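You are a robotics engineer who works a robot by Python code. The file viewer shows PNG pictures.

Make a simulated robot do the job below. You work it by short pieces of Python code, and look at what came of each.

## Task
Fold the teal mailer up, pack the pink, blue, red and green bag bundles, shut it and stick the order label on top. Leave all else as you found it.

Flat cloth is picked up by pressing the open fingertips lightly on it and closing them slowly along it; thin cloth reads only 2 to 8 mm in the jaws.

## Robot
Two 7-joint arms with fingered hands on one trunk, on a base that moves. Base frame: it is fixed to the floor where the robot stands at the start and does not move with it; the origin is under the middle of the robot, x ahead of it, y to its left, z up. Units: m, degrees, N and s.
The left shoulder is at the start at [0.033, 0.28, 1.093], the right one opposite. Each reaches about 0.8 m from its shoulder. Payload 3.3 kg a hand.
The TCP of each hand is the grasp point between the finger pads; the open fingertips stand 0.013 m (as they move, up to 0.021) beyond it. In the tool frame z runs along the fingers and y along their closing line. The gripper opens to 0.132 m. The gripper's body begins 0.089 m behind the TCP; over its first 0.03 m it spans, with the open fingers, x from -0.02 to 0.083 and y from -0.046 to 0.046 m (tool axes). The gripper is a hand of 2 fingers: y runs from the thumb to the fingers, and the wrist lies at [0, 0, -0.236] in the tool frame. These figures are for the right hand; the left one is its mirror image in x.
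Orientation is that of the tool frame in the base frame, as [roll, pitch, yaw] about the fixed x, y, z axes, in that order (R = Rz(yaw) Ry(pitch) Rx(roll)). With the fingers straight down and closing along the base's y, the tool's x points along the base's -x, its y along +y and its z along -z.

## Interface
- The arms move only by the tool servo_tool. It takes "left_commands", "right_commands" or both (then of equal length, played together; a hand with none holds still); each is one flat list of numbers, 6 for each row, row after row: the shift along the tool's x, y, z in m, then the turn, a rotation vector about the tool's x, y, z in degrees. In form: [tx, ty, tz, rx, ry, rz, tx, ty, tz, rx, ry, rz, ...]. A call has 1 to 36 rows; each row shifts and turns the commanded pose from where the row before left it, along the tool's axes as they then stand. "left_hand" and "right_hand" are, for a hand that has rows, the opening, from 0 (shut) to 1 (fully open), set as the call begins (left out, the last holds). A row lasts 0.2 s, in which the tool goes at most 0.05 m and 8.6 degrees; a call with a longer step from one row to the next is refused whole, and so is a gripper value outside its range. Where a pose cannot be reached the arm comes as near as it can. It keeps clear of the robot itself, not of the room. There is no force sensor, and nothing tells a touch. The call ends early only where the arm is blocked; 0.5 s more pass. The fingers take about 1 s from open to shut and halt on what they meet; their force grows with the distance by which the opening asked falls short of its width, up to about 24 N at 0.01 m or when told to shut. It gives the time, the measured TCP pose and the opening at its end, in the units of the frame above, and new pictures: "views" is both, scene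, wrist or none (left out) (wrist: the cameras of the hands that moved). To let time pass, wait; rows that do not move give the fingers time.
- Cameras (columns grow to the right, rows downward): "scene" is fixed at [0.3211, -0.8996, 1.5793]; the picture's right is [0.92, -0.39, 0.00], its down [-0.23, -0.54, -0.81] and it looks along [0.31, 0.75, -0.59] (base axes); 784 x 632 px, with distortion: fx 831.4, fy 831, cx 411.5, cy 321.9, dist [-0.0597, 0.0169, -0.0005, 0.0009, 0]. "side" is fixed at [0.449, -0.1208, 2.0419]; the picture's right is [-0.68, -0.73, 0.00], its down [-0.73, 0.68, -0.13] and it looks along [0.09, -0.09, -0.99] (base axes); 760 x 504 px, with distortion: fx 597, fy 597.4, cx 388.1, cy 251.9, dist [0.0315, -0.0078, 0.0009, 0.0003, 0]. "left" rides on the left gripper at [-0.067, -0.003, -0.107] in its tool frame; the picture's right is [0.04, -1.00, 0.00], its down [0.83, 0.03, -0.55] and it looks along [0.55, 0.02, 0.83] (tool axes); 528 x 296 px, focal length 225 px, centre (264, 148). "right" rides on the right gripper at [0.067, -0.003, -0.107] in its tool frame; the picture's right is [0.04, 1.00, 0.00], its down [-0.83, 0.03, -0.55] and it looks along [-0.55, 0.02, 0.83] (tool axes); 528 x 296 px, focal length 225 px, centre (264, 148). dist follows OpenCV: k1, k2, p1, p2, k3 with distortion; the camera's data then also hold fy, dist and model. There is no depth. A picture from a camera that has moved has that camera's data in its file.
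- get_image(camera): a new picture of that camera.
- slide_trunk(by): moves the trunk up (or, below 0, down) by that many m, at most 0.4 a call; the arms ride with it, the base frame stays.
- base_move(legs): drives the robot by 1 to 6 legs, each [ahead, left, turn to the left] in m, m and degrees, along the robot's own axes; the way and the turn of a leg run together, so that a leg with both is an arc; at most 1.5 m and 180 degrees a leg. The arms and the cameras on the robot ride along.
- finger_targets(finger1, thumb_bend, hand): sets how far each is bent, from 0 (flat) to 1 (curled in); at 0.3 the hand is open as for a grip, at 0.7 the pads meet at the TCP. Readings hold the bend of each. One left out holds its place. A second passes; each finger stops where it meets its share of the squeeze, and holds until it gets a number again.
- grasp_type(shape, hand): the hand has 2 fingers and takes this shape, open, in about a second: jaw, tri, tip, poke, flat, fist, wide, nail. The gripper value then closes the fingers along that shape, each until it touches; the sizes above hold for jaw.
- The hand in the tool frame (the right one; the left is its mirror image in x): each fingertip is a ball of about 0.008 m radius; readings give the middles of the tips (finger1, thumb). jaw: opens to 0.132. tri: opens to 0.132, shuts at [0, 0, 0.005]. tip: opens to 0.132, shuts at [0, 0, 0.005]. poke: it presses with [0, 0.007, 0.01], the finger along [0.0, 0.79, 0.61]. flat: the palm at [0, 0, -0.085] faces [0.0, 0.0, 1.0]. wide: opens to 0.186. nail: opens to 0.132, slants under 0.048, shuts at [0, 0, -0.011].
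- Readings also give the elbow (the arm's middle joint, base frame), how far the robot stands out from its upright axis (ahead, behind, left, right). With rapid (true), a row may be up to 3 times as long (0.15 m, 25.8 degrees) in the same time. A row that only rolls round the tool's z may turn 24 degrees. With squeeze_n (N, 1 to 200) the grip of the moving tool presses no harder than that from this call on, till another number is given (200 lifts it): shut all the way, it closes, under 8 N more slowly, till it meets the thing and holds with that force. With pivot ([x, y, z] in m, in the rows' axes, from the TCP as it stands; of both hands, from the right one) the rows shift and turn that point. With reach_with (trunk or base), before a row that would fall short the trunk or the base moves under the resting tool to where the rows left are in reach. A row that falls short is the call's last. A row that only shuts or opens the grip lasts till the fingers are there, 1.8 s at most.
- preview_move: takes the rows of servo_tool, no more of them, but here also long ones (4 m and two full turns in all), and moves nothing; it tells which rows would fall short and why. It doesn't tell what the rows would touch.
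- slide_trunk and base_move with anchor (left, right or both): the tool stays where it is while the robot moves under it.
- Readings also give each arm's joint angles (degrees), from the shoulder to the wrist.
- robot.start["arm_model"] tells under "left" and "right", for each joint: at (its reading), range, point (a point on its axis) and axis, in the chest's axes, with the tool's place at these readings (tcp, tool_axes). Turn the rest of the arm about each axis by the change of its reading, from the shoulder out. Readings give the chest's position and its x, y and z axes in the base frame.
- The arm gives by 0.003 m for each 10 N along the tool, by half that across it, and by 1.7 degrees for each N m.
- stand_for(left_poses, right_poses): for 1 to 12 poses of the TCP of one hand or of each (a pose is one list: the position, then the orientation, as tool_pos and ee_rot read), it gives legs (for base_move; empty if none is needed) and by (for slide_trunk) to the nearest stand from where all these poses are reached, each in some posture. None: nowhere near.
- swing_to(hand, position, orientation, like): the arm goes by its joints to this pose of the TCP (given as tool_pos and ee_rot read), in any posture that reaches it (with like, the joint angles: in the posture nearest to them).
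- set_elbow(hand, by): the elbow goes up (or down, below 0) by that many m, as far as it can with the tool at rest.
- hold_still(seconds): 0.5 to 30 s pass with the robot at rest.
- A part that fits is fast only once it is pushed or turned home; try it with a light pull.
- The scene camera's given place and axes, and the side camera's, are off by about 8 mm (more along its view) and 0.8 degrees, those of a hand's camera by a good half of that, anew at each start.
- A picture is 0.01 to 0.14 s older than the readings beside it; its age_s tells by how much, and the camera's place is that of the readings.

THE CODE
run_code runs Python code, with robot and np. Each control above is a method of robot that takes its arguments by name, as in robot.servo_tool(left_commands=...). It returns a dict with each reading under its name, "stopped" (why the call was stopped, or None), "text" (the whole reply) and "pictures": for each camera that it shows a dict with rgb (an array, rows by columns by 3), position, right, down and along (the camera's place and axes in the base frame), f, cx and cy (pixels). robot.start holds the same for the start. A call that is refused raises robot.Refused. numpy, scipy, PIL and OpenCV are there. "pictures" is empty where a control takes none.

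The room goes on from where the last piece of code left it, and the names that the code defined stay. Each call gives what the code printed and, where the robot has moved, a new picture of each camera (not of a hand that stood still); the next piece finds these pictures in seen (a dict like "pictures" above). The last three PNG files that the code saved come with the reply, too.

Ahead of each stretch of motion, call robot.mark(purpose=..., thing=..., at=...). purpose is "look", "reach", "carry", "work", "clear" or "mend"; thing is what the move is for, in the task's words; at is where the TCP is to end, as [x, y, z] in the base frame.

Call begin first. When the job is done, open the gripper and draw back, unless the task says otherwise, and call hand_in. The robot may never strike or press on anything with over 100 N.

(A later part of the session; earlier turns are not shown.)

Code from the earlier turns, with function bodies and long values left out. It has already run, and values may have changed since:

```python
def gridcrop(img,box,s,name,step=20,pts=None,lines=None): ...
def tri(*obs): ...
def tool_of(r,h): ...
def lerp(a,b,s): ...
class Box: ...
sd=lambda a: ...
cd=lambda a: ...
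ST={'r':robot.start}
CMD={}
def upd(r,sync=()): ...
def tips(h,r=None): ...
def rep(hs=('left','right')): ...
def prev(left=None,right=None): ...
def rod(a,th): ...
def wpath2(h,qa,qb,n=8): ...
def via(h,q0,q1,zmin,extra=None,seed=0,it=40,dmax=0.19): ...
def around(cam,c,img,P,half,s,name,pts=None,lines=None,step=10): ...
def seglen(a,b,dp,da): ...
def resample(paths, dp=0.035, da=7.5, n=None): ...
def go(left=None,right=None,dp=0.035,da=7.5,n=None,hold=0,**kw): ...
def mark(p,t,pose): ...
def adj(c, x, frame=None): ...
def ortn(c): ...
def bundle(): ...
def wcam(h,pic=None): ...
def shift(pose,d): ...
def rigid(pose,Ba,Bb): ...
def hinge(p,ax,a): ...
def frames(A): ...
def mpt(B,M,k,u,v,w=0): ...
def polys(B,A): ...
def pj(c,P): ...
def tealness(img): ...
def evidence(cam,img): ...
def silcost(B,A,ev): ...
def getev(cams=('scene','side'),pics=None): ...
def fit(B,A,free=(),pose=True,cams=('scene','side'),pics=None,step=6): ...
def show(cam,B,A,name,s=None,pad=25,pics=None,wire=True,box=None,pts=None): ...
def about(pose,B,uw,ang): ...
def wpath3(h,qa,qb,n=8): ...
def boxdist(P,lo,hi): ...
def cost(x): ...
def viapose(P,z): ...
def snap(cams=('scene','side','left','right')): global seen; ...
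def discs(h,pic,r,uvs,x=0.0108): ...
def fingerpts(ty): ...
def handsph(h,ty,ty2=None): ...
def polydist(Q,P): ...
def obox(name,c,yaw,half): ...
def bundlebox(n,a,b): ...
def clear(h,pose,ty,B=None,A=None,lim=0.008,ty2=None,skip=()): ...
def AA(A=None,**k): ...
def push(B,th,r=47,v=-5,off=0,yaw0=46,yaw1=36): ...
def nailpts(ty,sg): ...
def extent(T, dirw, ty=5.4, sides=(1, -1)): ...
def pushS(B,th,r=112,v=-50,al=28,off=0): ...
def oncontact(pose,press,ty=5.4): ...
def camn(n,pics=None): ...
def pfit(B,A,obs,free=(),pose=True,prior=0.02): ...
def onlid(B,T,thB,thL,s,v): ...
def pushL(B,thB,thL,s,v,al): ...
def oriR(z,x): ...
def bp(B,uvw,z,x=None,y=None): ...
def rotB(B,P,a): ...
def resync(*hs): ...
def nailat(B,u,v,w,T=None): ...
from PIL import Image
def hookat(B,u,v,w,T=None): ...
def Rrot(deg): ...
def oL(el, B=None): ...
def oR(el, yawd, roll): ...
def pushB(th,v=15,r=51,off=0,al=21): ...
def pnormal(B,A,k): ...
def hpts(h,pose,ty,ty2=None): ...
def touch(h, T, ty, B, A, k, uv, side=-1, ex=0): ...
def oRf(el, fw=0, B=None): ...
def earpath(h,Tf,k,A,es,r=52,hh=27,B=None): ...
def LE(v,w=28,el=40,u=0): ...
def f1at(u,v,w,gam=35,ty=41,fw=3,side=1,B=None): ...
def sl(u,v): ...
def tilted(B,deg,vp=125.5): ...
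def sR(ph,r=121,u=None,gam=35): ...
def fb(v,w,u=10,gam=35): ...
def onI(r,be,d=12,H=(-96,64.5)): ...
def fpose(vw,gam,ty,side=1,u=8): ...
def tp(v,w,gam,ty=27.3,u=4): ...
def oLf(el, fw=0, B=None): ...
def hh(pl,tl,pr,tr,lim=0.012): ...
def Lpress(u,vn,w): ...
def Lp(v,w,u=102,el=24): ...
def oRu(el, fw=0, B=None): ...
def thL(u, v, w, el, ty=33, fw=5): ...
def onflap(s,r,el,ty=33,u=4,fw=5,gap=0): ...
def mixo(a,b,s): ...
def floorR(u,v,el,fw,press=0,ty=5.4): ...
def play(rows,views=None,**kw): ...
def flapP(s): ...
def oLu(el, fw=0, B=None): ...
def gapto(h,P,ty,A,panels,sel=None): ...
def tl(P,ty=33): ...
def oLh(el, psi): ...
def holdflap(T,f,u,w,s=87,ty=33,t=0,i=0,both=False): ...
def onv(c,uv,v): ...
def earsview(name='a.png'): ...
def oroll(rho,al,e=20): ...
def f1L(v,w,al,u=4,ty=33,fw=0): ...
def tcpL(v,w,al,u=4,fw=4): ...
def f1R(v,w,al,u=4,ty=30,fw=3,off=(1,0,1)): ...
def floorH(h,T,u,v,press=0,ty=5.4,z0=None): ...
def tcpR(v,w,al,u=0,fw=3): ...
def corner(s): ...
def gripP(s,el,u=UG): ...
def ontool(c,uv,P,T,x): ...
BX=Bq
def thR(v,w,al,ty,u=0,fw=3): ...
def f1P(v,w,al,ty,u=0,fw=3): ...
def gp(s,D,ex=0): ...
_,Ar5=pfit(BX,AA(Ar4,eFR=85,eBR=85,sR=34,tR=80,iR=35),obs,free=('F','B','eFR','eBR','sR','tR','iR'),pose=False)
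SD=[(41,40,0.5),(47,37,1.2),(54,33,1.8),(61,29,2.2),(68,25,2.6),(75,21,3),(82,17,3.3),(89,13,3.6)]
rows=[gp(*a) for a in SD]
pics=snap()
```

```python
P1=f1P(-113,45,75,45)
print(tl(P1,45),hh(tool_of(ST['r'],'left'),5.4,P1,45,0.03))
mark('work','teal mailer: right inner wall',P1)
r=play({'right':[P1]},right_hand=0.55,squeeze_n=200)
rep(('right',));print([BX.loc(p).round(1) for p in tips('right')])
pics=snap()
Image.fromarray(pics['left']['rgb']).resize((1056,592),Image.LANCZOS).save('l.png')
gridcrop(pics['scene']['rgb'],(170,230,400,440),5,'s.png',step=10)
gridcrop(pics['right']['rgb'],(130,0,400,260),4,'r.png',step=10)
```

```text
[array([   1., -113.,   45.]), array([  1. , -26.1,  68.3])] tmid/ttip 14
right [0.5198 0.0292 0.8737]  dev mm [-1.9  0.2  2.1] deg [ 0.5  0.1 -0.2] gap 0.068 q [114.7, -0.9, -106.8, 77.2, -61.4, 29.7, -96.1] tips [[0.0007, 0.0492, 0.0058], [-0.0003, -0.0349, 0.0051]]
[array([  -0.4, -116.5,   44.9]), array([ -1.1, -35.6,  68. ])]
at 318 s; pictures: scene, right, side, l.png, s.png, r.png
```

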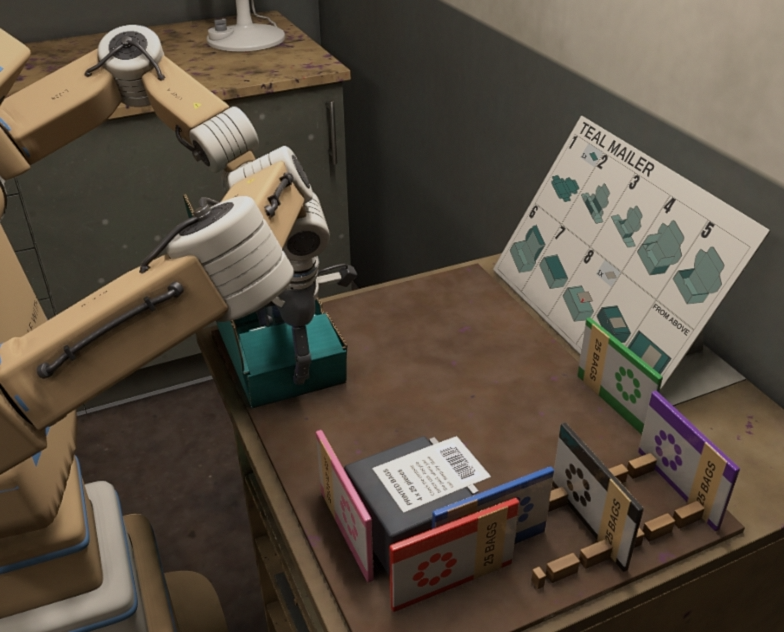

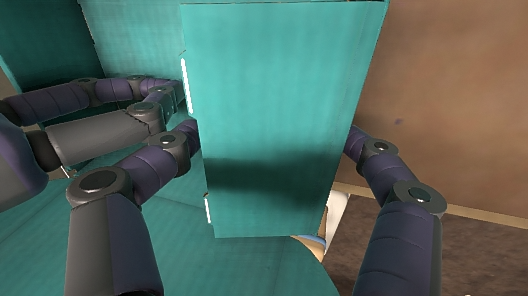

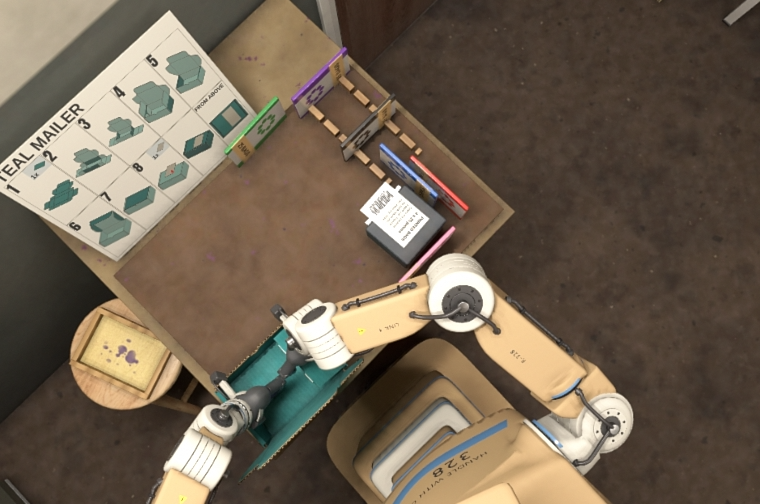

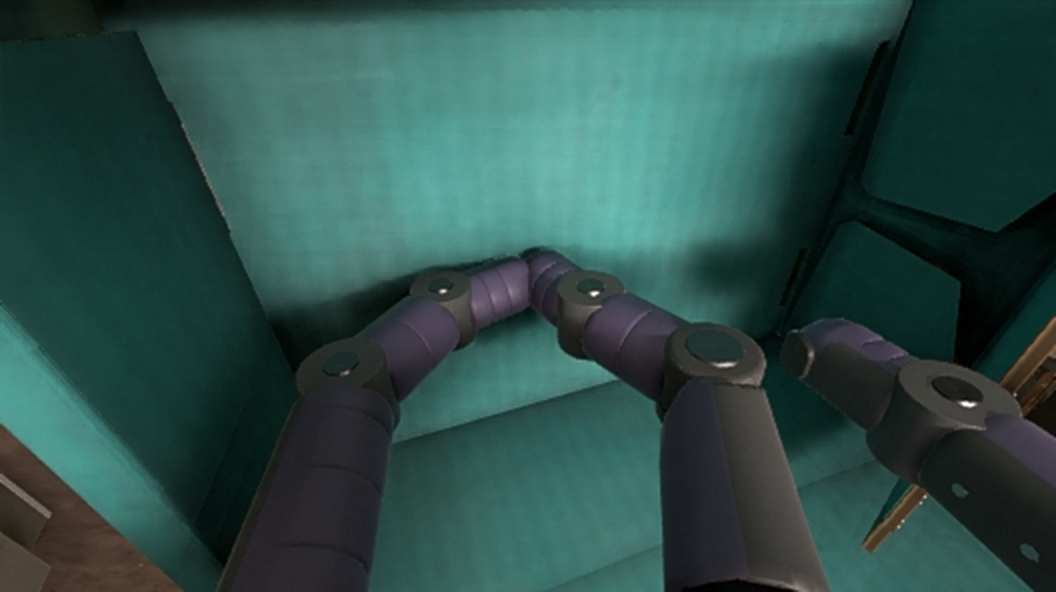

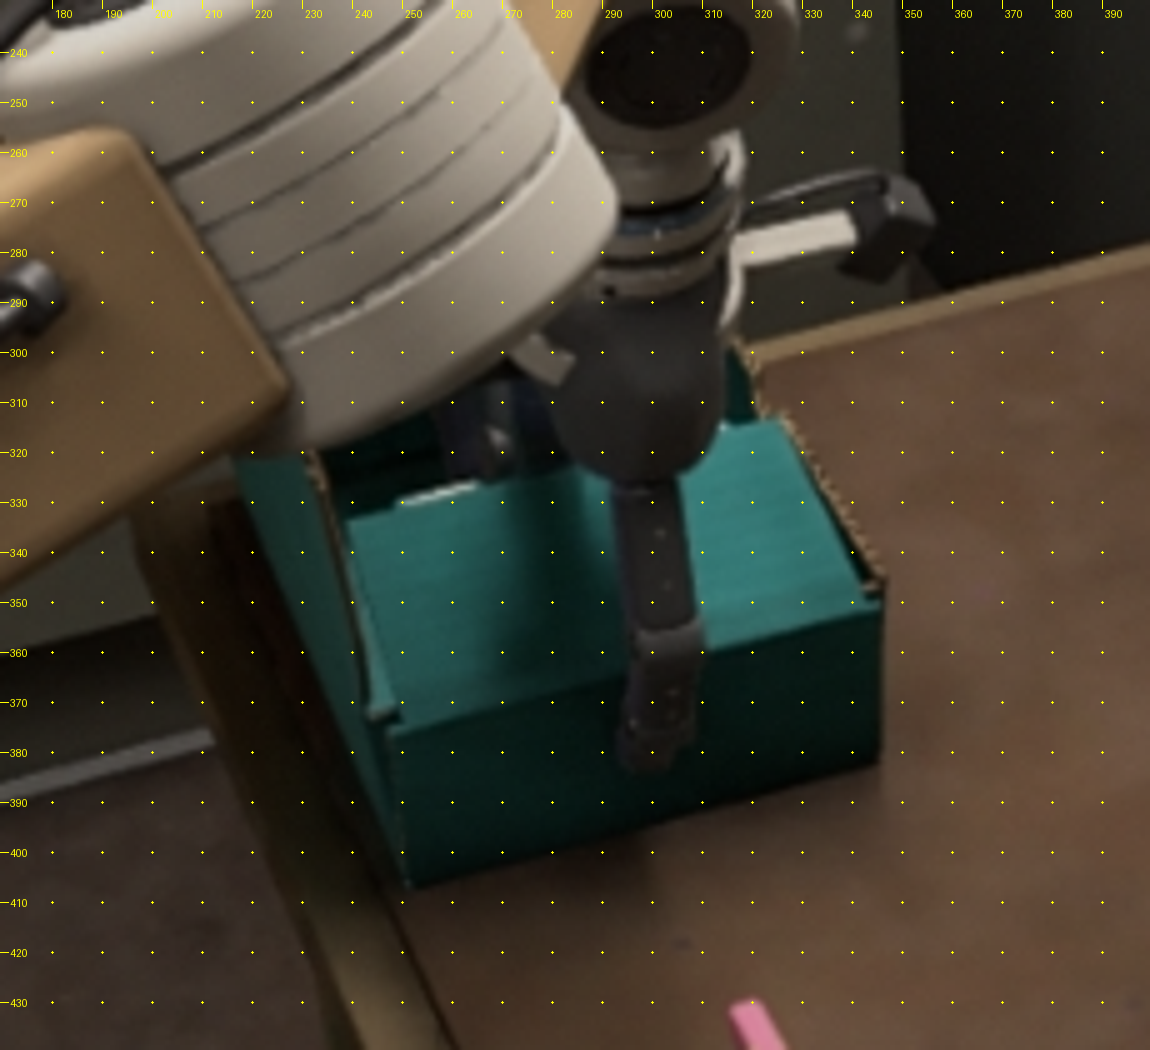

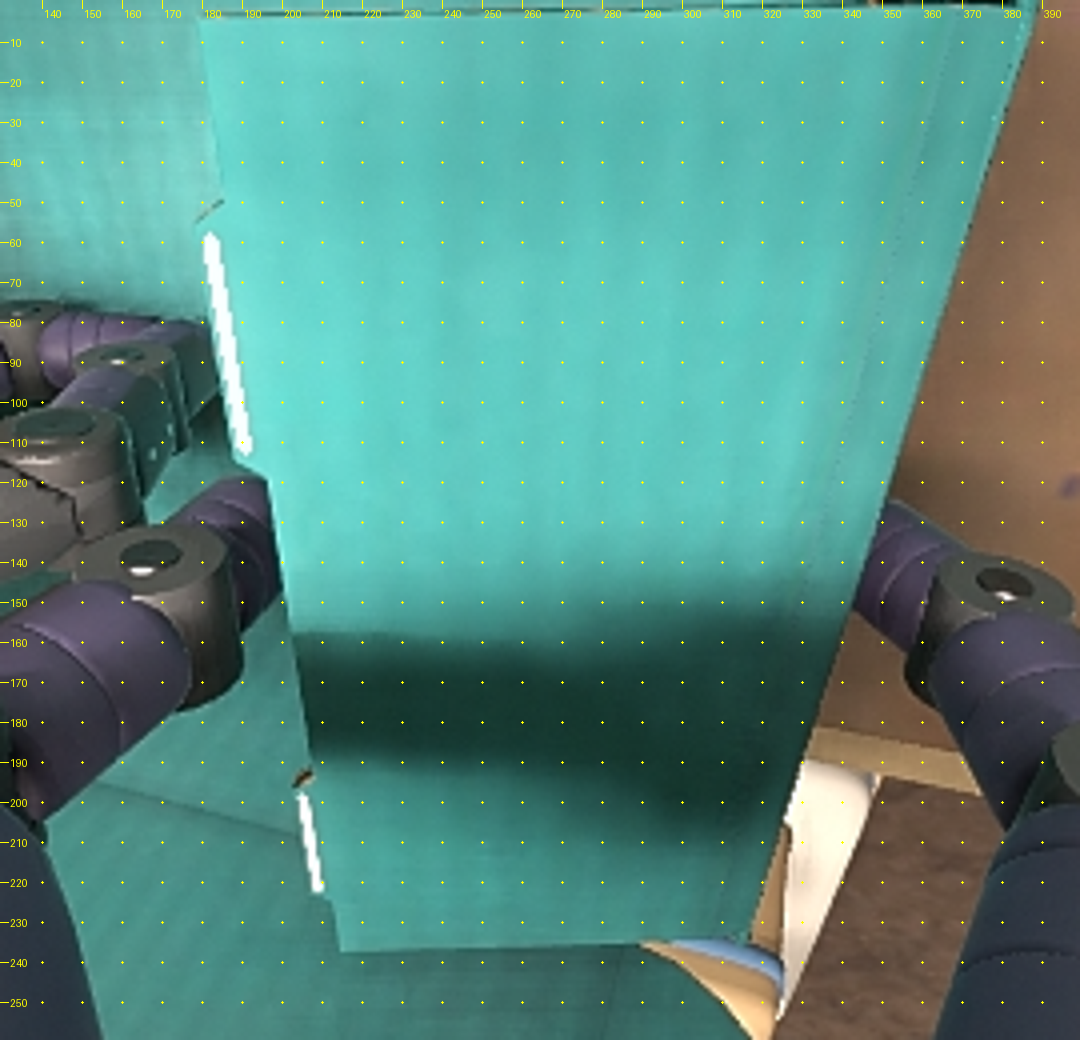

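```python
r_=robot.get_image(camera='right');print([k for k in r_.keys()]);print(r_['text'][:900])
pics=snap()
gridcrop(pics['right']['rgb'],(130,0,400,260),4,'r.png',step=10)
obs=[('right','iR',-64,-235,(214.5,237)),('scene','iR',-64,-235,(238.5,333.5)),('scene','iR',64,-235,(325,313)),('left','iR',-64,-235,(434,274)),
('right','tR',-67,-167,(316,233)),('scene','sR',-71,-167,(246.5,376)),('scene','sR',71,-167,(345.5,352)),('scene','sR',-71,-103,(251.5,407)),('scene','sR',71,-103,(345.5,382))]
Bq,Ar6=pfit(BX,AA(Ar5,eFR=88,eBR=88,sR=86,tR=60,iR=15),obs,free=('sR','tR','iR'),pose=True)
pl=polys(Bq,Ar6)
for k_ in('sR','tR','iR'): print(k_,np.array([BX.loc(p) for p in pl[k_]]).round(0).tolist())
```

```text
['stopped', 'text', 'taken', 'pictures']
taken
box [0.52   0.0952] 0.15 {'sR': 83.0, 'tR': 70.3, 'iR': 4.6} res [ 3.1 -2.2 -0.5  0.6  1.1  0.8 -0.5  3.4 -0.1 -3.6 -0.7 -0.1  0.3 -0.8 -1.8  0.8  0.4  0.9]
sR [[70.0, -108.0, -1.0], [70.0, -116.0, 63.0], [-72.0, -113.0, 63.0], [-72.0, -106.0, -1.0]]
tR [[66.0, -116.0, 62.0], [66.0, -110.0, 65.0], [-68.0, -108.0, 65.0], [-68.0, -114.0, 62.0]]
iR [[66.0, -110.0, 65.0], [64.0, -53.0, 88.0], [-64.0, -51.0, 88.0], [-68.0, -108.0, 65.0]]
at 318 s; pictures: r.png
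```

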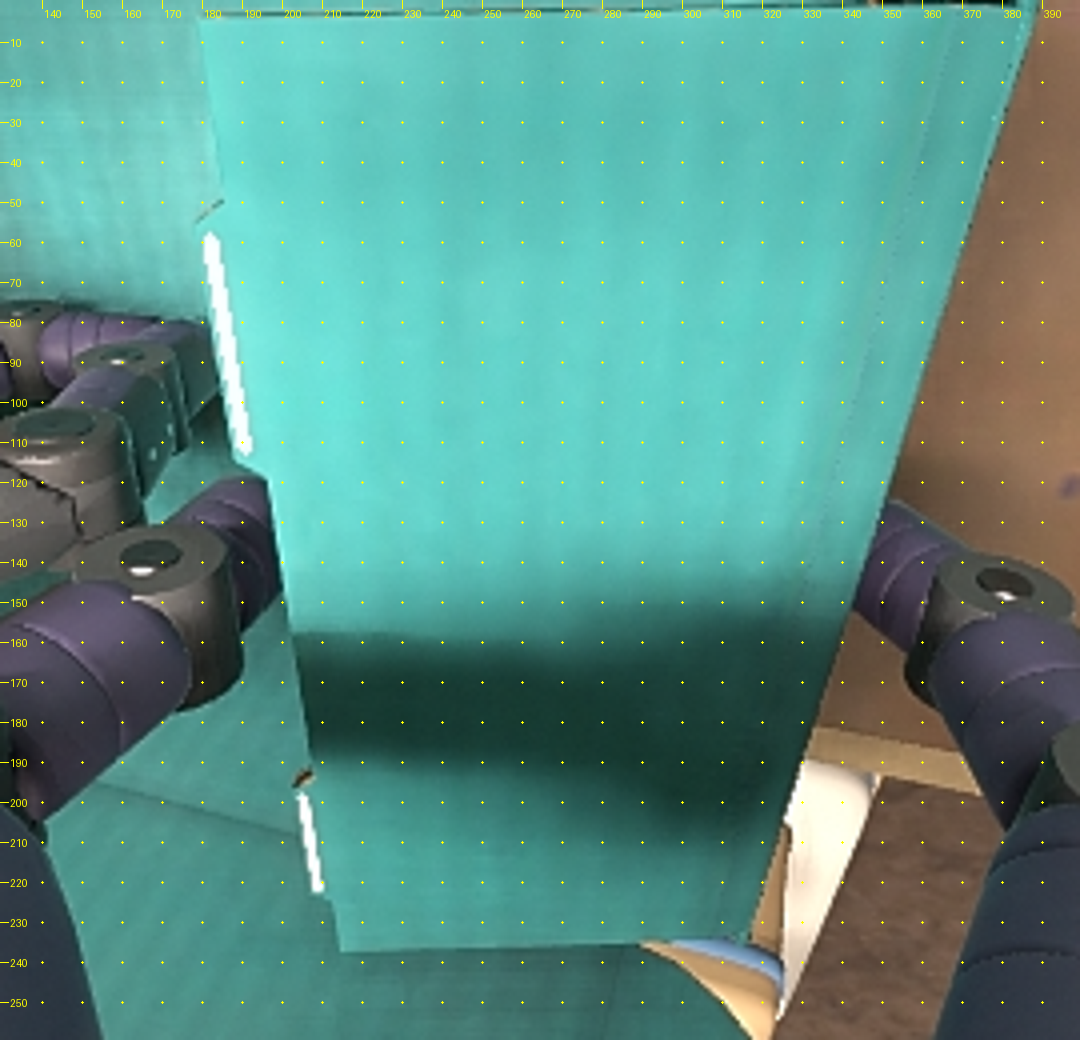

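```python
BX=Box(0.5191,0.0978,1.06,BX.c[2]);Ar6=AA(Ar5,eFR=88,eBR=88,sR=88,tR=65,iR=5)
def f1o(v,w,al,ty,off=6): return f1P(v,w,al,ty+off)
SA=[f1o(-113.5,45.5,72,51.4),f1o(-113.5,46,64,51.4),f1o(-113.5,46.5,56,51.4),f1o(-113.5,47,48,51.4)]
SB=[f1o(-113.5,47,48,39),f1o(-113.5,47,50,30.3)]+[f1o(-113,47,e,30.3) for e in (56,62.5,69,75.5,82)]+[f1o(-113,44,86,30.3),f1o(-113,40,87,30.3)]
Lm=tool_of(ST['r'],'left')
def wallphi(P,tyt):
    t=BX.loc(P[0]+P[1]@np.array([0,-tyt/1000,0.005]));d=t[1:]-np.array([-98,65]);r_=np.hypot(*d)
    return 'r %.0f phi %.0f'%(np.sqrt(max(r_**2-94,0)),np.degrees(np.arctan2(d[1],d[0])-np.arcsin(9.7/r_)))
for P in SA: print(BX.loc(P[0]).round(1),wallphi(P,45.4),clear('right',P,57.4,BX,Ar6,lim=0.006,ty2=45.4,skip=('sR','eFR','eBR')),hh(Lm,5.4,P,46,0.02))
for P,t in zip(SB,[33]+[24.3]*9): print(BX.loc(P[0]).round(1),wallphi(P,t),clear('right',P,t+12,BX,Ar6,lim=0.004,ty2=t,skip=('sR','eFR','eBR','iR')),hh(Lm,5.4,P,t,0.02))
prev(right=SA+SB+[tcpR(-88,38,88),tcpR(-88,23,90)]);
```

```text
[  1.3 -60.5  68. ] r 83 phi 2 ['tR/fdist 5'] tmid/ttip 9
[  1.3 -64.1  75.7] r 81 phi 12 [] tprox/ttip 20
[  1.3 -68.7  82.7] r 79 phi 22 [] 
[  1.3 -74.2  89.1] r 79 phi 33 [] 
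[  1.3 -83.4  80.8] r 54 phi 29 [] 
[  1.3 -88.9  74.2] r 36 phi 19 [] 
[  1.3 -85.7  71.4] r 37 phi 10 [] 
[  1.3 -83.1  68.2] r 39 phi 0 [] 
[  1.3 -80.9  64.7] r 41 phi -8 [] 
[  1.3 -79.1  60.9] r 43 phi -17 [] 
[  1.3 -77.7  57. ] r 45 phi -24 [] 
[  1.3 -77.1  51.5] r 47 phi -32 [] 
[  1.3 -77.   46.9] r 50 phi -37 [] 
every row is in reach
right fingertips at the last pose, as now bent (base frame): [[0.521, -0.041, 0.827], [0.519, 0.049, 0.829]]
at 318 s; pictures: scene, side
```

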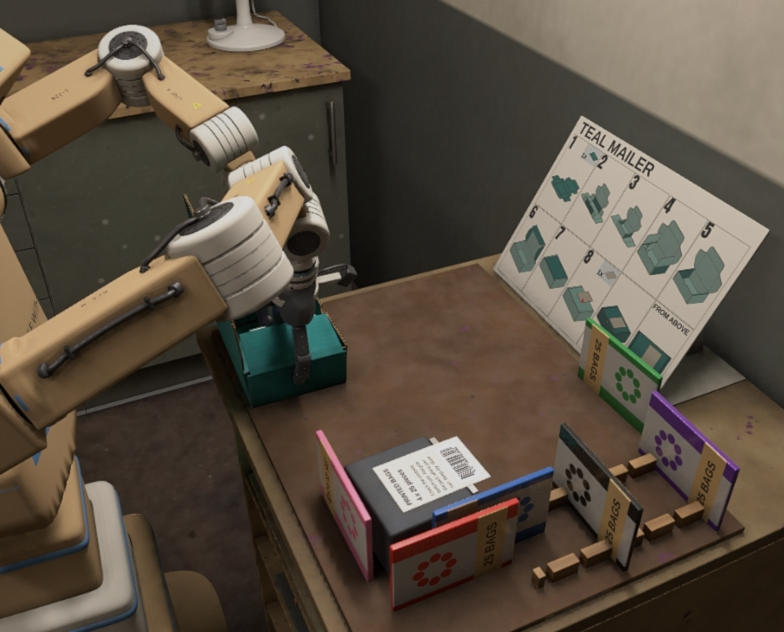

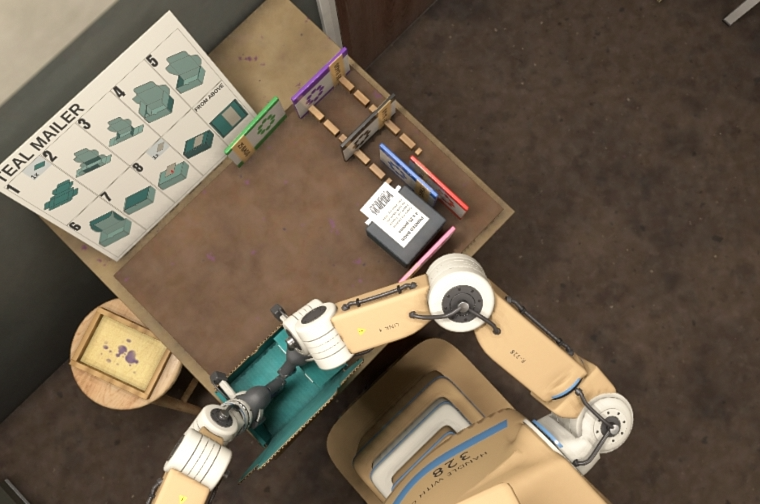

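```python
SA=[f1o(-113.5,45.5,69,51.4),f1o(-113.5,46,61,51.4),f1o(-113.5,46.5,53,51.4),f1o(-113.5,47,45,51.4)]
mark('work','teal mailer: roll the right inner wall',SA[-1])
r=play({'right':SA},right_hand=0.65)
print([BX.loc(p).round(1) for p in tips('right')],r['right_finger_gap'])
pics=snap(('right',))
Image.fromarray(pics['right']['rgb']).resize((1056,592),Image.LANCZOS).save('r.png')
pics=snap(('scene',))
gridcrop(pics['scene']['rgb'],(170,230,400,440),4,'s.png',step=10)
```

```text
[array([  -1. , -114.5,   47.6]), array([ -0.4, -37. , 125.5])] 0.097
at 321 s; pictures: scene, right, side, r.png, s.png
```

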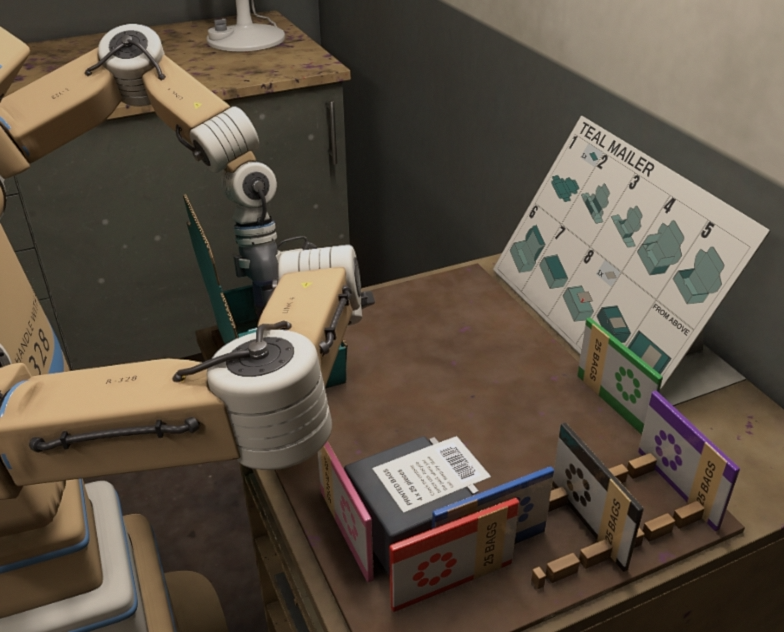

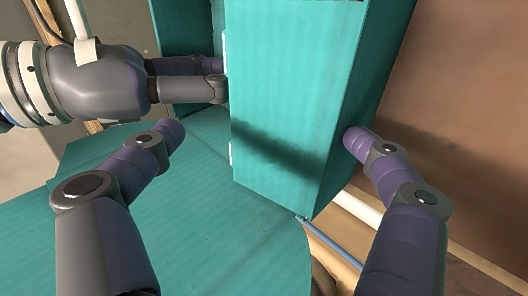

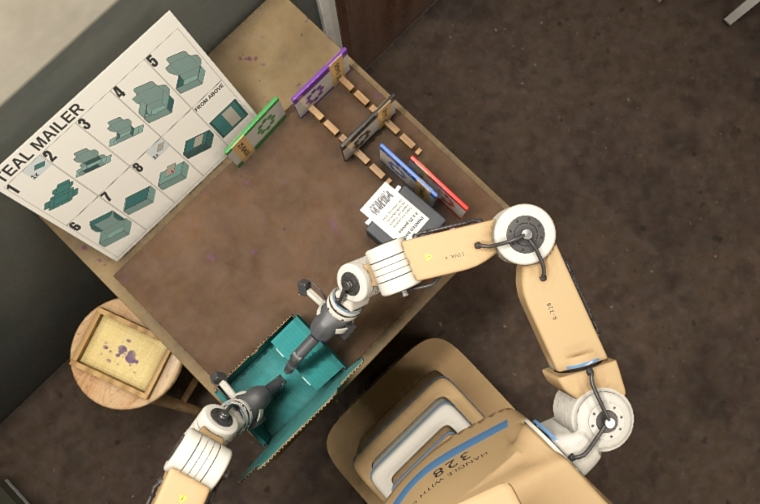

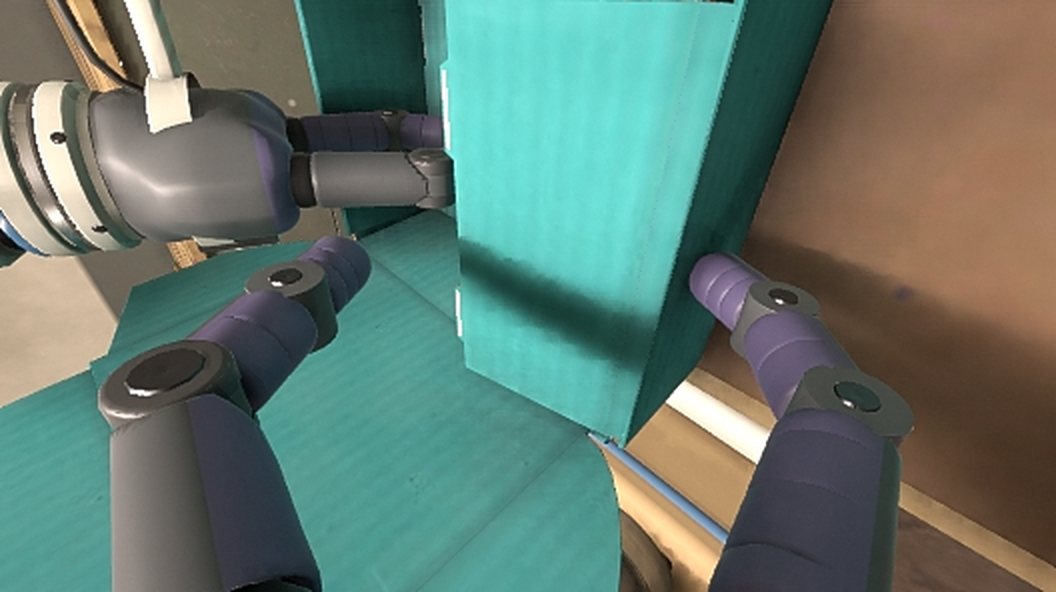

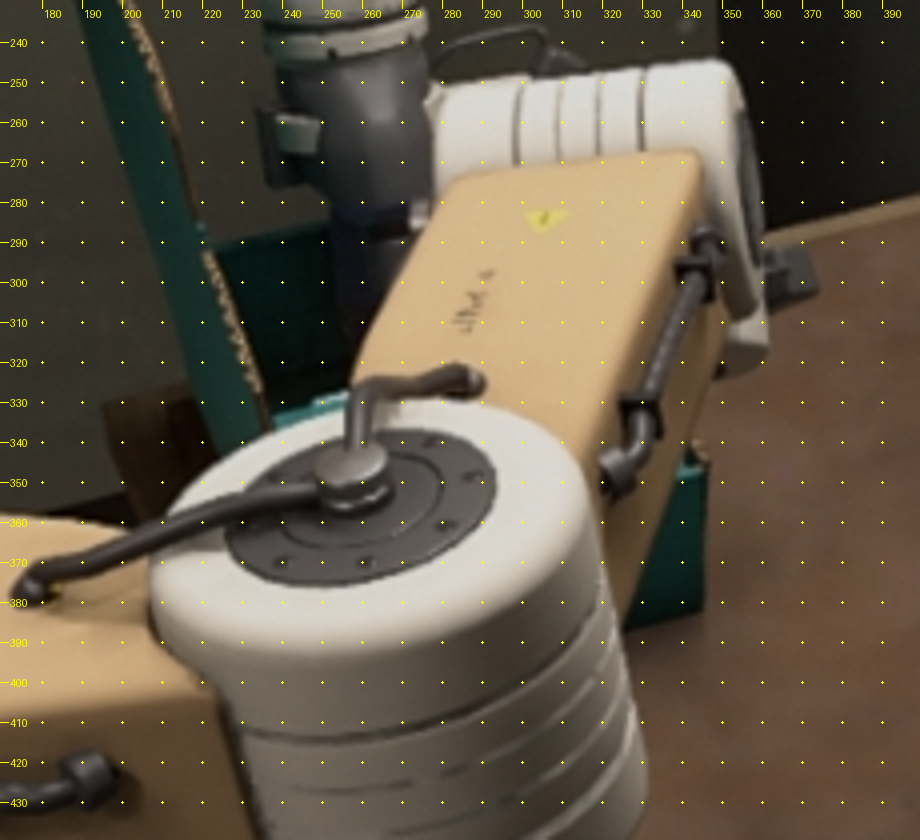

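```python
Pa=f1o(-113,47,49,30.3,off=7)
rows=[lerp(CMD['right'],Pa,f) for f in (0.2,0.42,0.64,0.84,1.0)]
r=play({'right':rows},right_hand=0.33)
rep(('right',));print([BX.loc(p).round(1) for p in tips('right')])
pics=snap(('right','left'))
Image.fromarray(np.vstack([pics['right']['rgb'],pics['left']['rgb']])).resize((1056,1184),Image.LANCZOS).save('r.png')
```

```text
right [0.5208 0.0084 0.8832]  dev mm [-1.2 -1.3 -2.1] deg [ 0.5 -0.   0.1] gap 0.0715 q [102.7, 25.8, -99.5, 95.8, -43.5, 22.5, -101.5] tips [[0.0002, 0.0517, 0.0051], [0.0006, -0.0313, 0.0041]]
[array([   0. , -124.8,   35. ]), array([  0.4, -63.2,  90.7])]
at 325 s; pictures: scene, right, side, r.png
```

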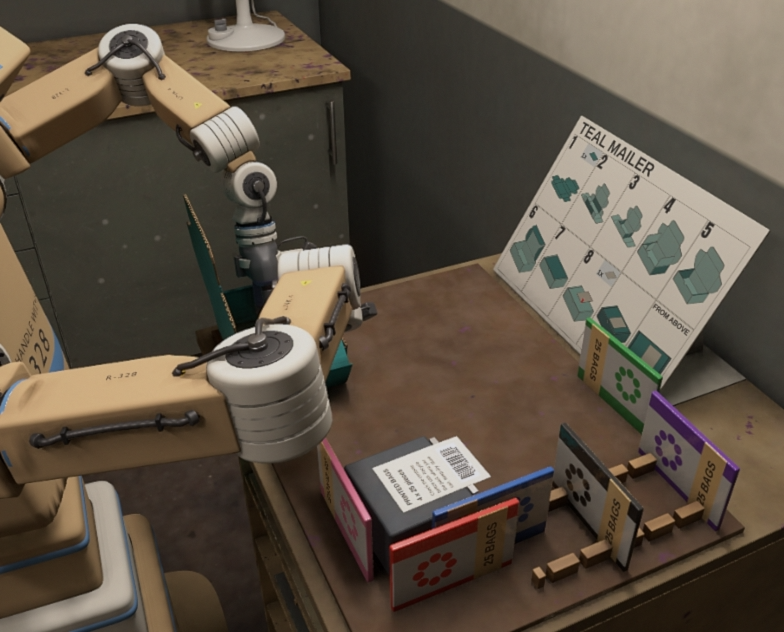

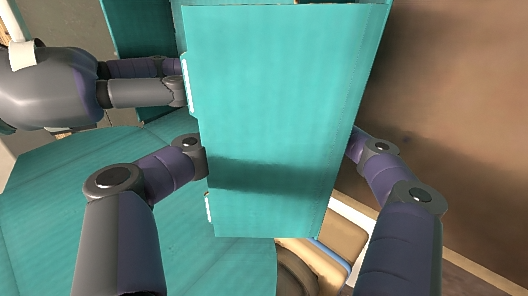

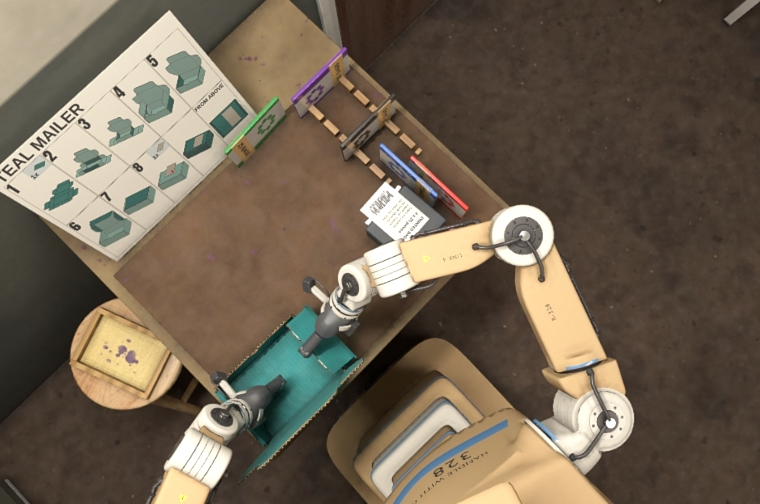

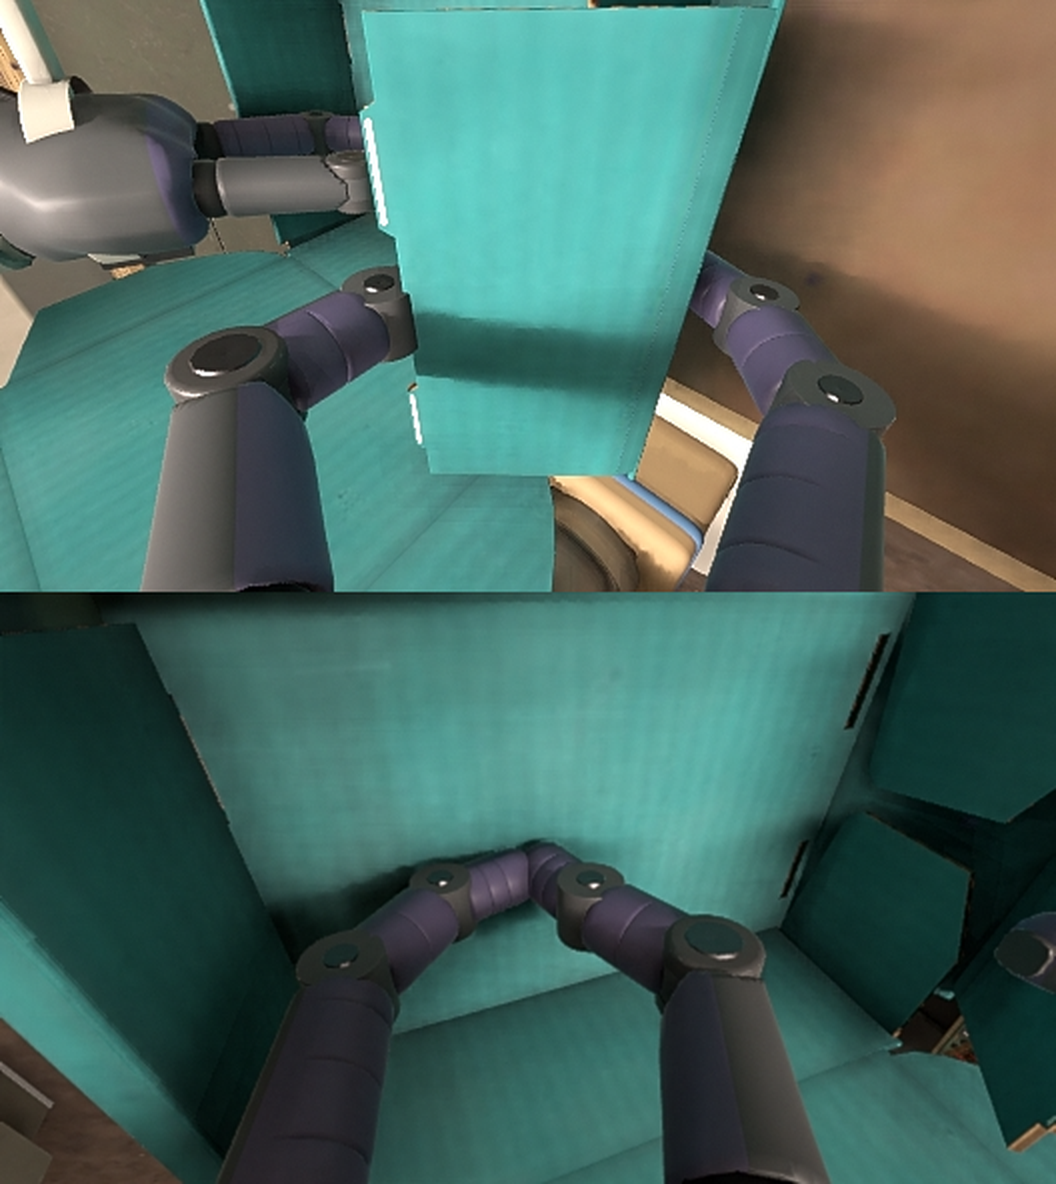

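```python
print(ST['r']['text'])
print({k:v for k,v in ST['r'].items() if 'bend' in k or 'finger' in k})
print(BX.loc(tool_of(ST['r'],'right')[0]))
```

```text
clock: 324.8
left_tool_pos: [0.516, 0.1263, 0.8226]
left_ee_rot: [-161.8, -2.6, -178.7]
left_finger_gap: 0.0001
left_shape: wide
left_bend: [0.73, 0.7]
left_fingertips: [[0.0, 0.0018, 0.0025], [-0.0005, -0.0075, 0.0042]]
left_joint angles: [114.1, 21.4, -118.1, 99.2, -48.3, 21.0, -96.2]
left_elbow: [0.4085, 0.3841, 1.1813]
right_tool_pos: [0.5208, 0.0084, 0.8832]
right_ee_rot: [-138.5, 2.2, 3.1]
right_finger_gap: 0.0715
right_shape: jaw
right_bend: [0.43, 0.55]
right_fingertips: [[0.0002, 0.0517, 0.0051], [0.0006, -0.0313, 0.0041]]
right_joint angles: [102.7, 25.8, -99.5, 95.8, -43.5, 22.5, -101.5]
right_elbow: [0.4123, -0.3611, 1.1356]
right joints allow a turn about the tool's z of: [290.0, -90.0]
trunk travel left (down, up): [-0.376, 0.385]
robot x, y, heading: [0.1025, 0.0175, -0.3]
stands out: [0.513, 0.302, 0.431, 0.446]
chest position: [0.1242, 0.0203, 1.0951]
chest axes: [[0.9978, 0.0025, -0.0656], [-0.0025, 1.0, 0.0002], [0.0656, 0.0, 0.9978]]
{'left_finger_gap': 0.0001, 'left_bend': [0.73, 0.7], 'left_fingertips': [[0.0, 0.0018, 0.0025], [-0.0005, -0.0075, 0.0042]], 'right_finger_gap': 0.0715, 'right_bend': [0.43, 0.55], 'right_fingertips': [[0.0002, 0.0517, 0.0051], [0.0006, -0.0313, 0.0041]]}
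[  0.0459 -89.4162  73.1   ]
at 325 s; pictures: none, as the robot has not moved
```

```python
robot.mark(purpose='mend',thing='teal mailer: right inner wall',at=[round(float(x),4) for x in CMD['right'][0]])
r=upd(robot.finger_targets(thumb_bend=0.39,hand='right'))
print(r['right_bend'],r['right_fingertips'])
r=upd(robot.finger_targets(finger1=0.55,hand='right'))
print(r['right_bend'],r['right_fingertips'],[BX.loc(p).round(1) for p in tips('right')])
pics=snap(('right','left'))
Image.fromarray(np.vstack([pics['right']['rgb'],pics['left']['rgb']])).resize((1056,1184),Image.LANCZOS).save('r.png')
```

```text
[0.42, 0.43] [[-0.0001, 0.0541, 0.0059], [-0.0003, -0.0516, 0.0055]]
[0.53, 0.46] [[0.0005, 0.0373, 0.0047], [-0.0002, -0.0518, 0.0041]] [array([   0.8, -112.1,   45.7]), array([  0.2, -46.1, 105.6])]
at 328 s; pictures: scene, right, side, r.png
```

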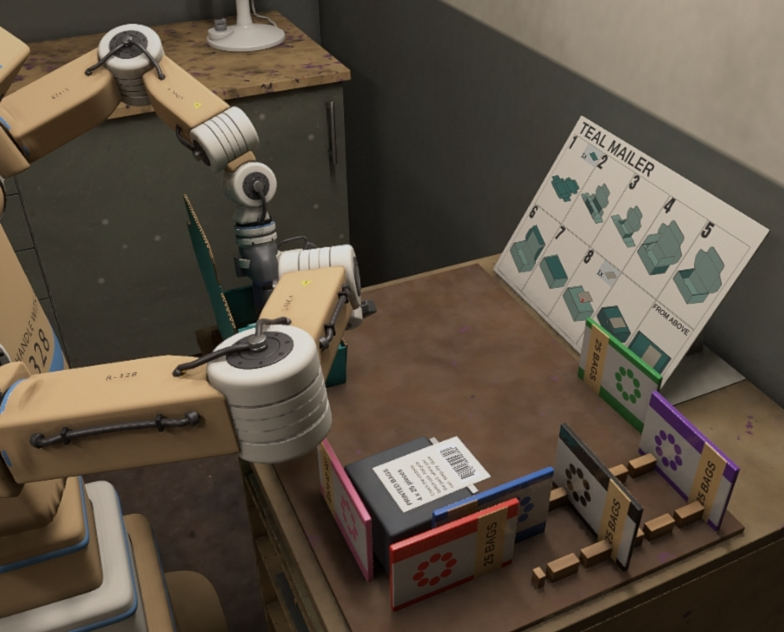

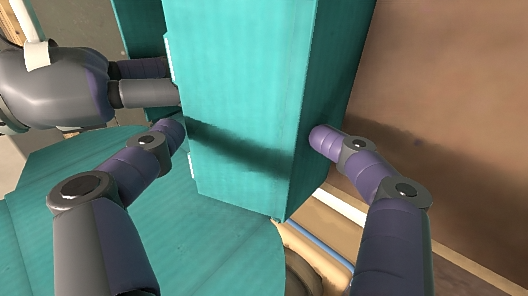

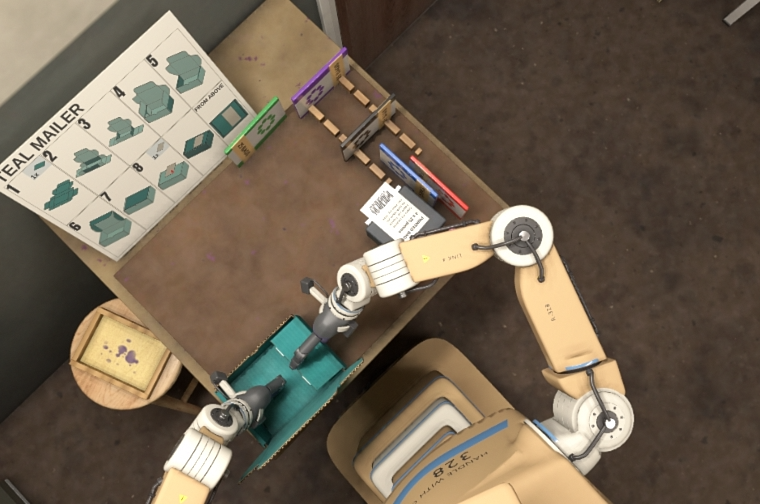

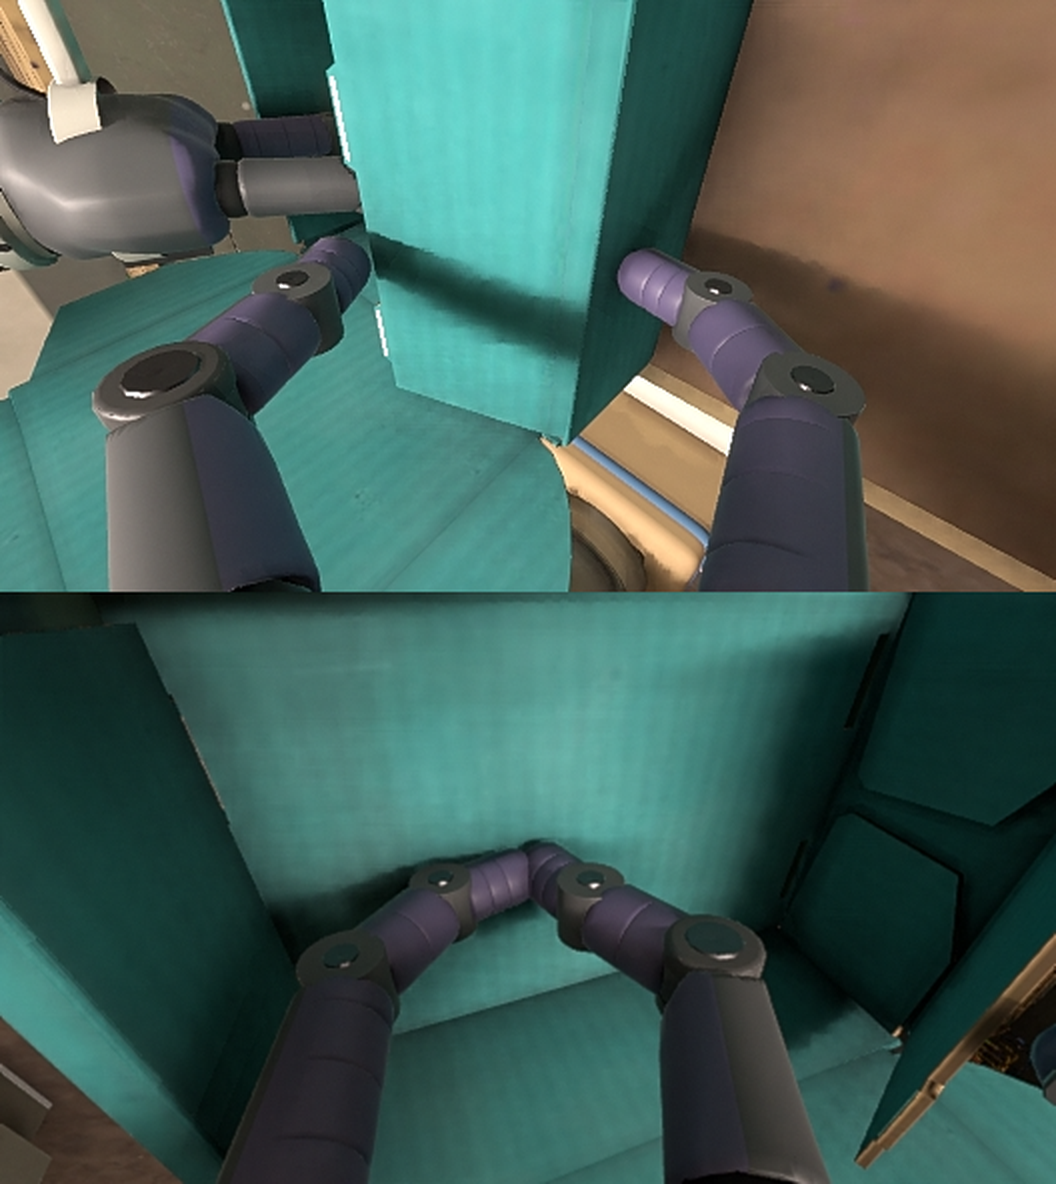

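```python
print(BX.loc(tri((wcam('right'),(199,193)),(wcam('left'),(432,286.5)))[0]).round(1))
SB=[f1o(-113,46,49,26.3,9),f1o(-113,46.5,50,26.3,8)]+[f1o(-113,47,e,26.3,7) for e in (55,61,67,73,79)]+[f1o(-113,45,84,26.3,6),f1o(-113,41,86,26.3,6)]
for P in SB: print(BX.loc(P[0]).round(1),wallphi(P,29),clear('right',P,34,BX,Ar6,lim=0.004,ty2=29,skip=('sR','eFR','eBR','iR')),hh(Lm,5.4,P,30,0.02))
print(BX.loc(CMD['right'][0]))
```

```text
[-61.5 -42.4  92.4]
[  1.3 -89.6  72.9] r 40 phi 21 [] 
[  1.3 -89.9  72.4] r 39 phi 20 [] 
[  1.3 -88.6  70.2] r 39 phi 12 [] 
[  1.3 -86.3  67.5] r 40 phi 4 [] 
[  1.3 -84.3  64.6] r 42 phi -5 [] 
[  1.3 -82.6  61.5] r 44 phi -12 [] 
[  1.3 -81.3  58.3] r 46 phi -20 [] 
[  1.3 -81.4  53.3] r 47 phi -28 [] 
[  1.3 -81.1  48.2] r 49 phi -34 [] 
[  1.2617 -88.1251  75.2394]
at 328 s; pictures: none, as the robot has not moved
```

```python
rows=[CMD['right']]+SB
mark('work','teal mailer: roll the right inner wall',rows[-1])
r=play({'right':rows},right_hand=0.27,squeeze_n=16)
rep();print([BX.loc(p).round(1) for p in tips('right')])
pics=snap(('right','left'))
Image.fromarray(np.vstack([pics['right']['rgb'],pics['left']['rgb']])).resize((1056,1184),Image.LANCZOS).save('r.png')
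```

```text
left [0.516  0.1264 0.8226]  dev mm [0.7 0.9 5.9] deg [-0.3 -0.4 -0.1] gap 0.0001 q [114.1, 21.3, -118.2, 99.1, -48.3, 21.0, -96.2] tips [[0.0, 0.0018, 0.0025], [-0.0005, -0.0075, 0.0042]]
right [0.5208 0.0152 0.8604]  dev mm [-1.1 -1.5  2.1] deg [ 0.4 -0.1 -0.3] gap 0.0388 q [116.8, -11.6, -114.0, 67.7, -67.1, 35.3, -98.7] tips [[0.0004, 0.0277, 0.0037], [0.0001, -0.0213, 0.0033]]
[array([   0.2, -110. ,   44.5]), array([  0.2, -61.1,  48.6])]
at 332 s; pictures: scene, right, side, r.png
```

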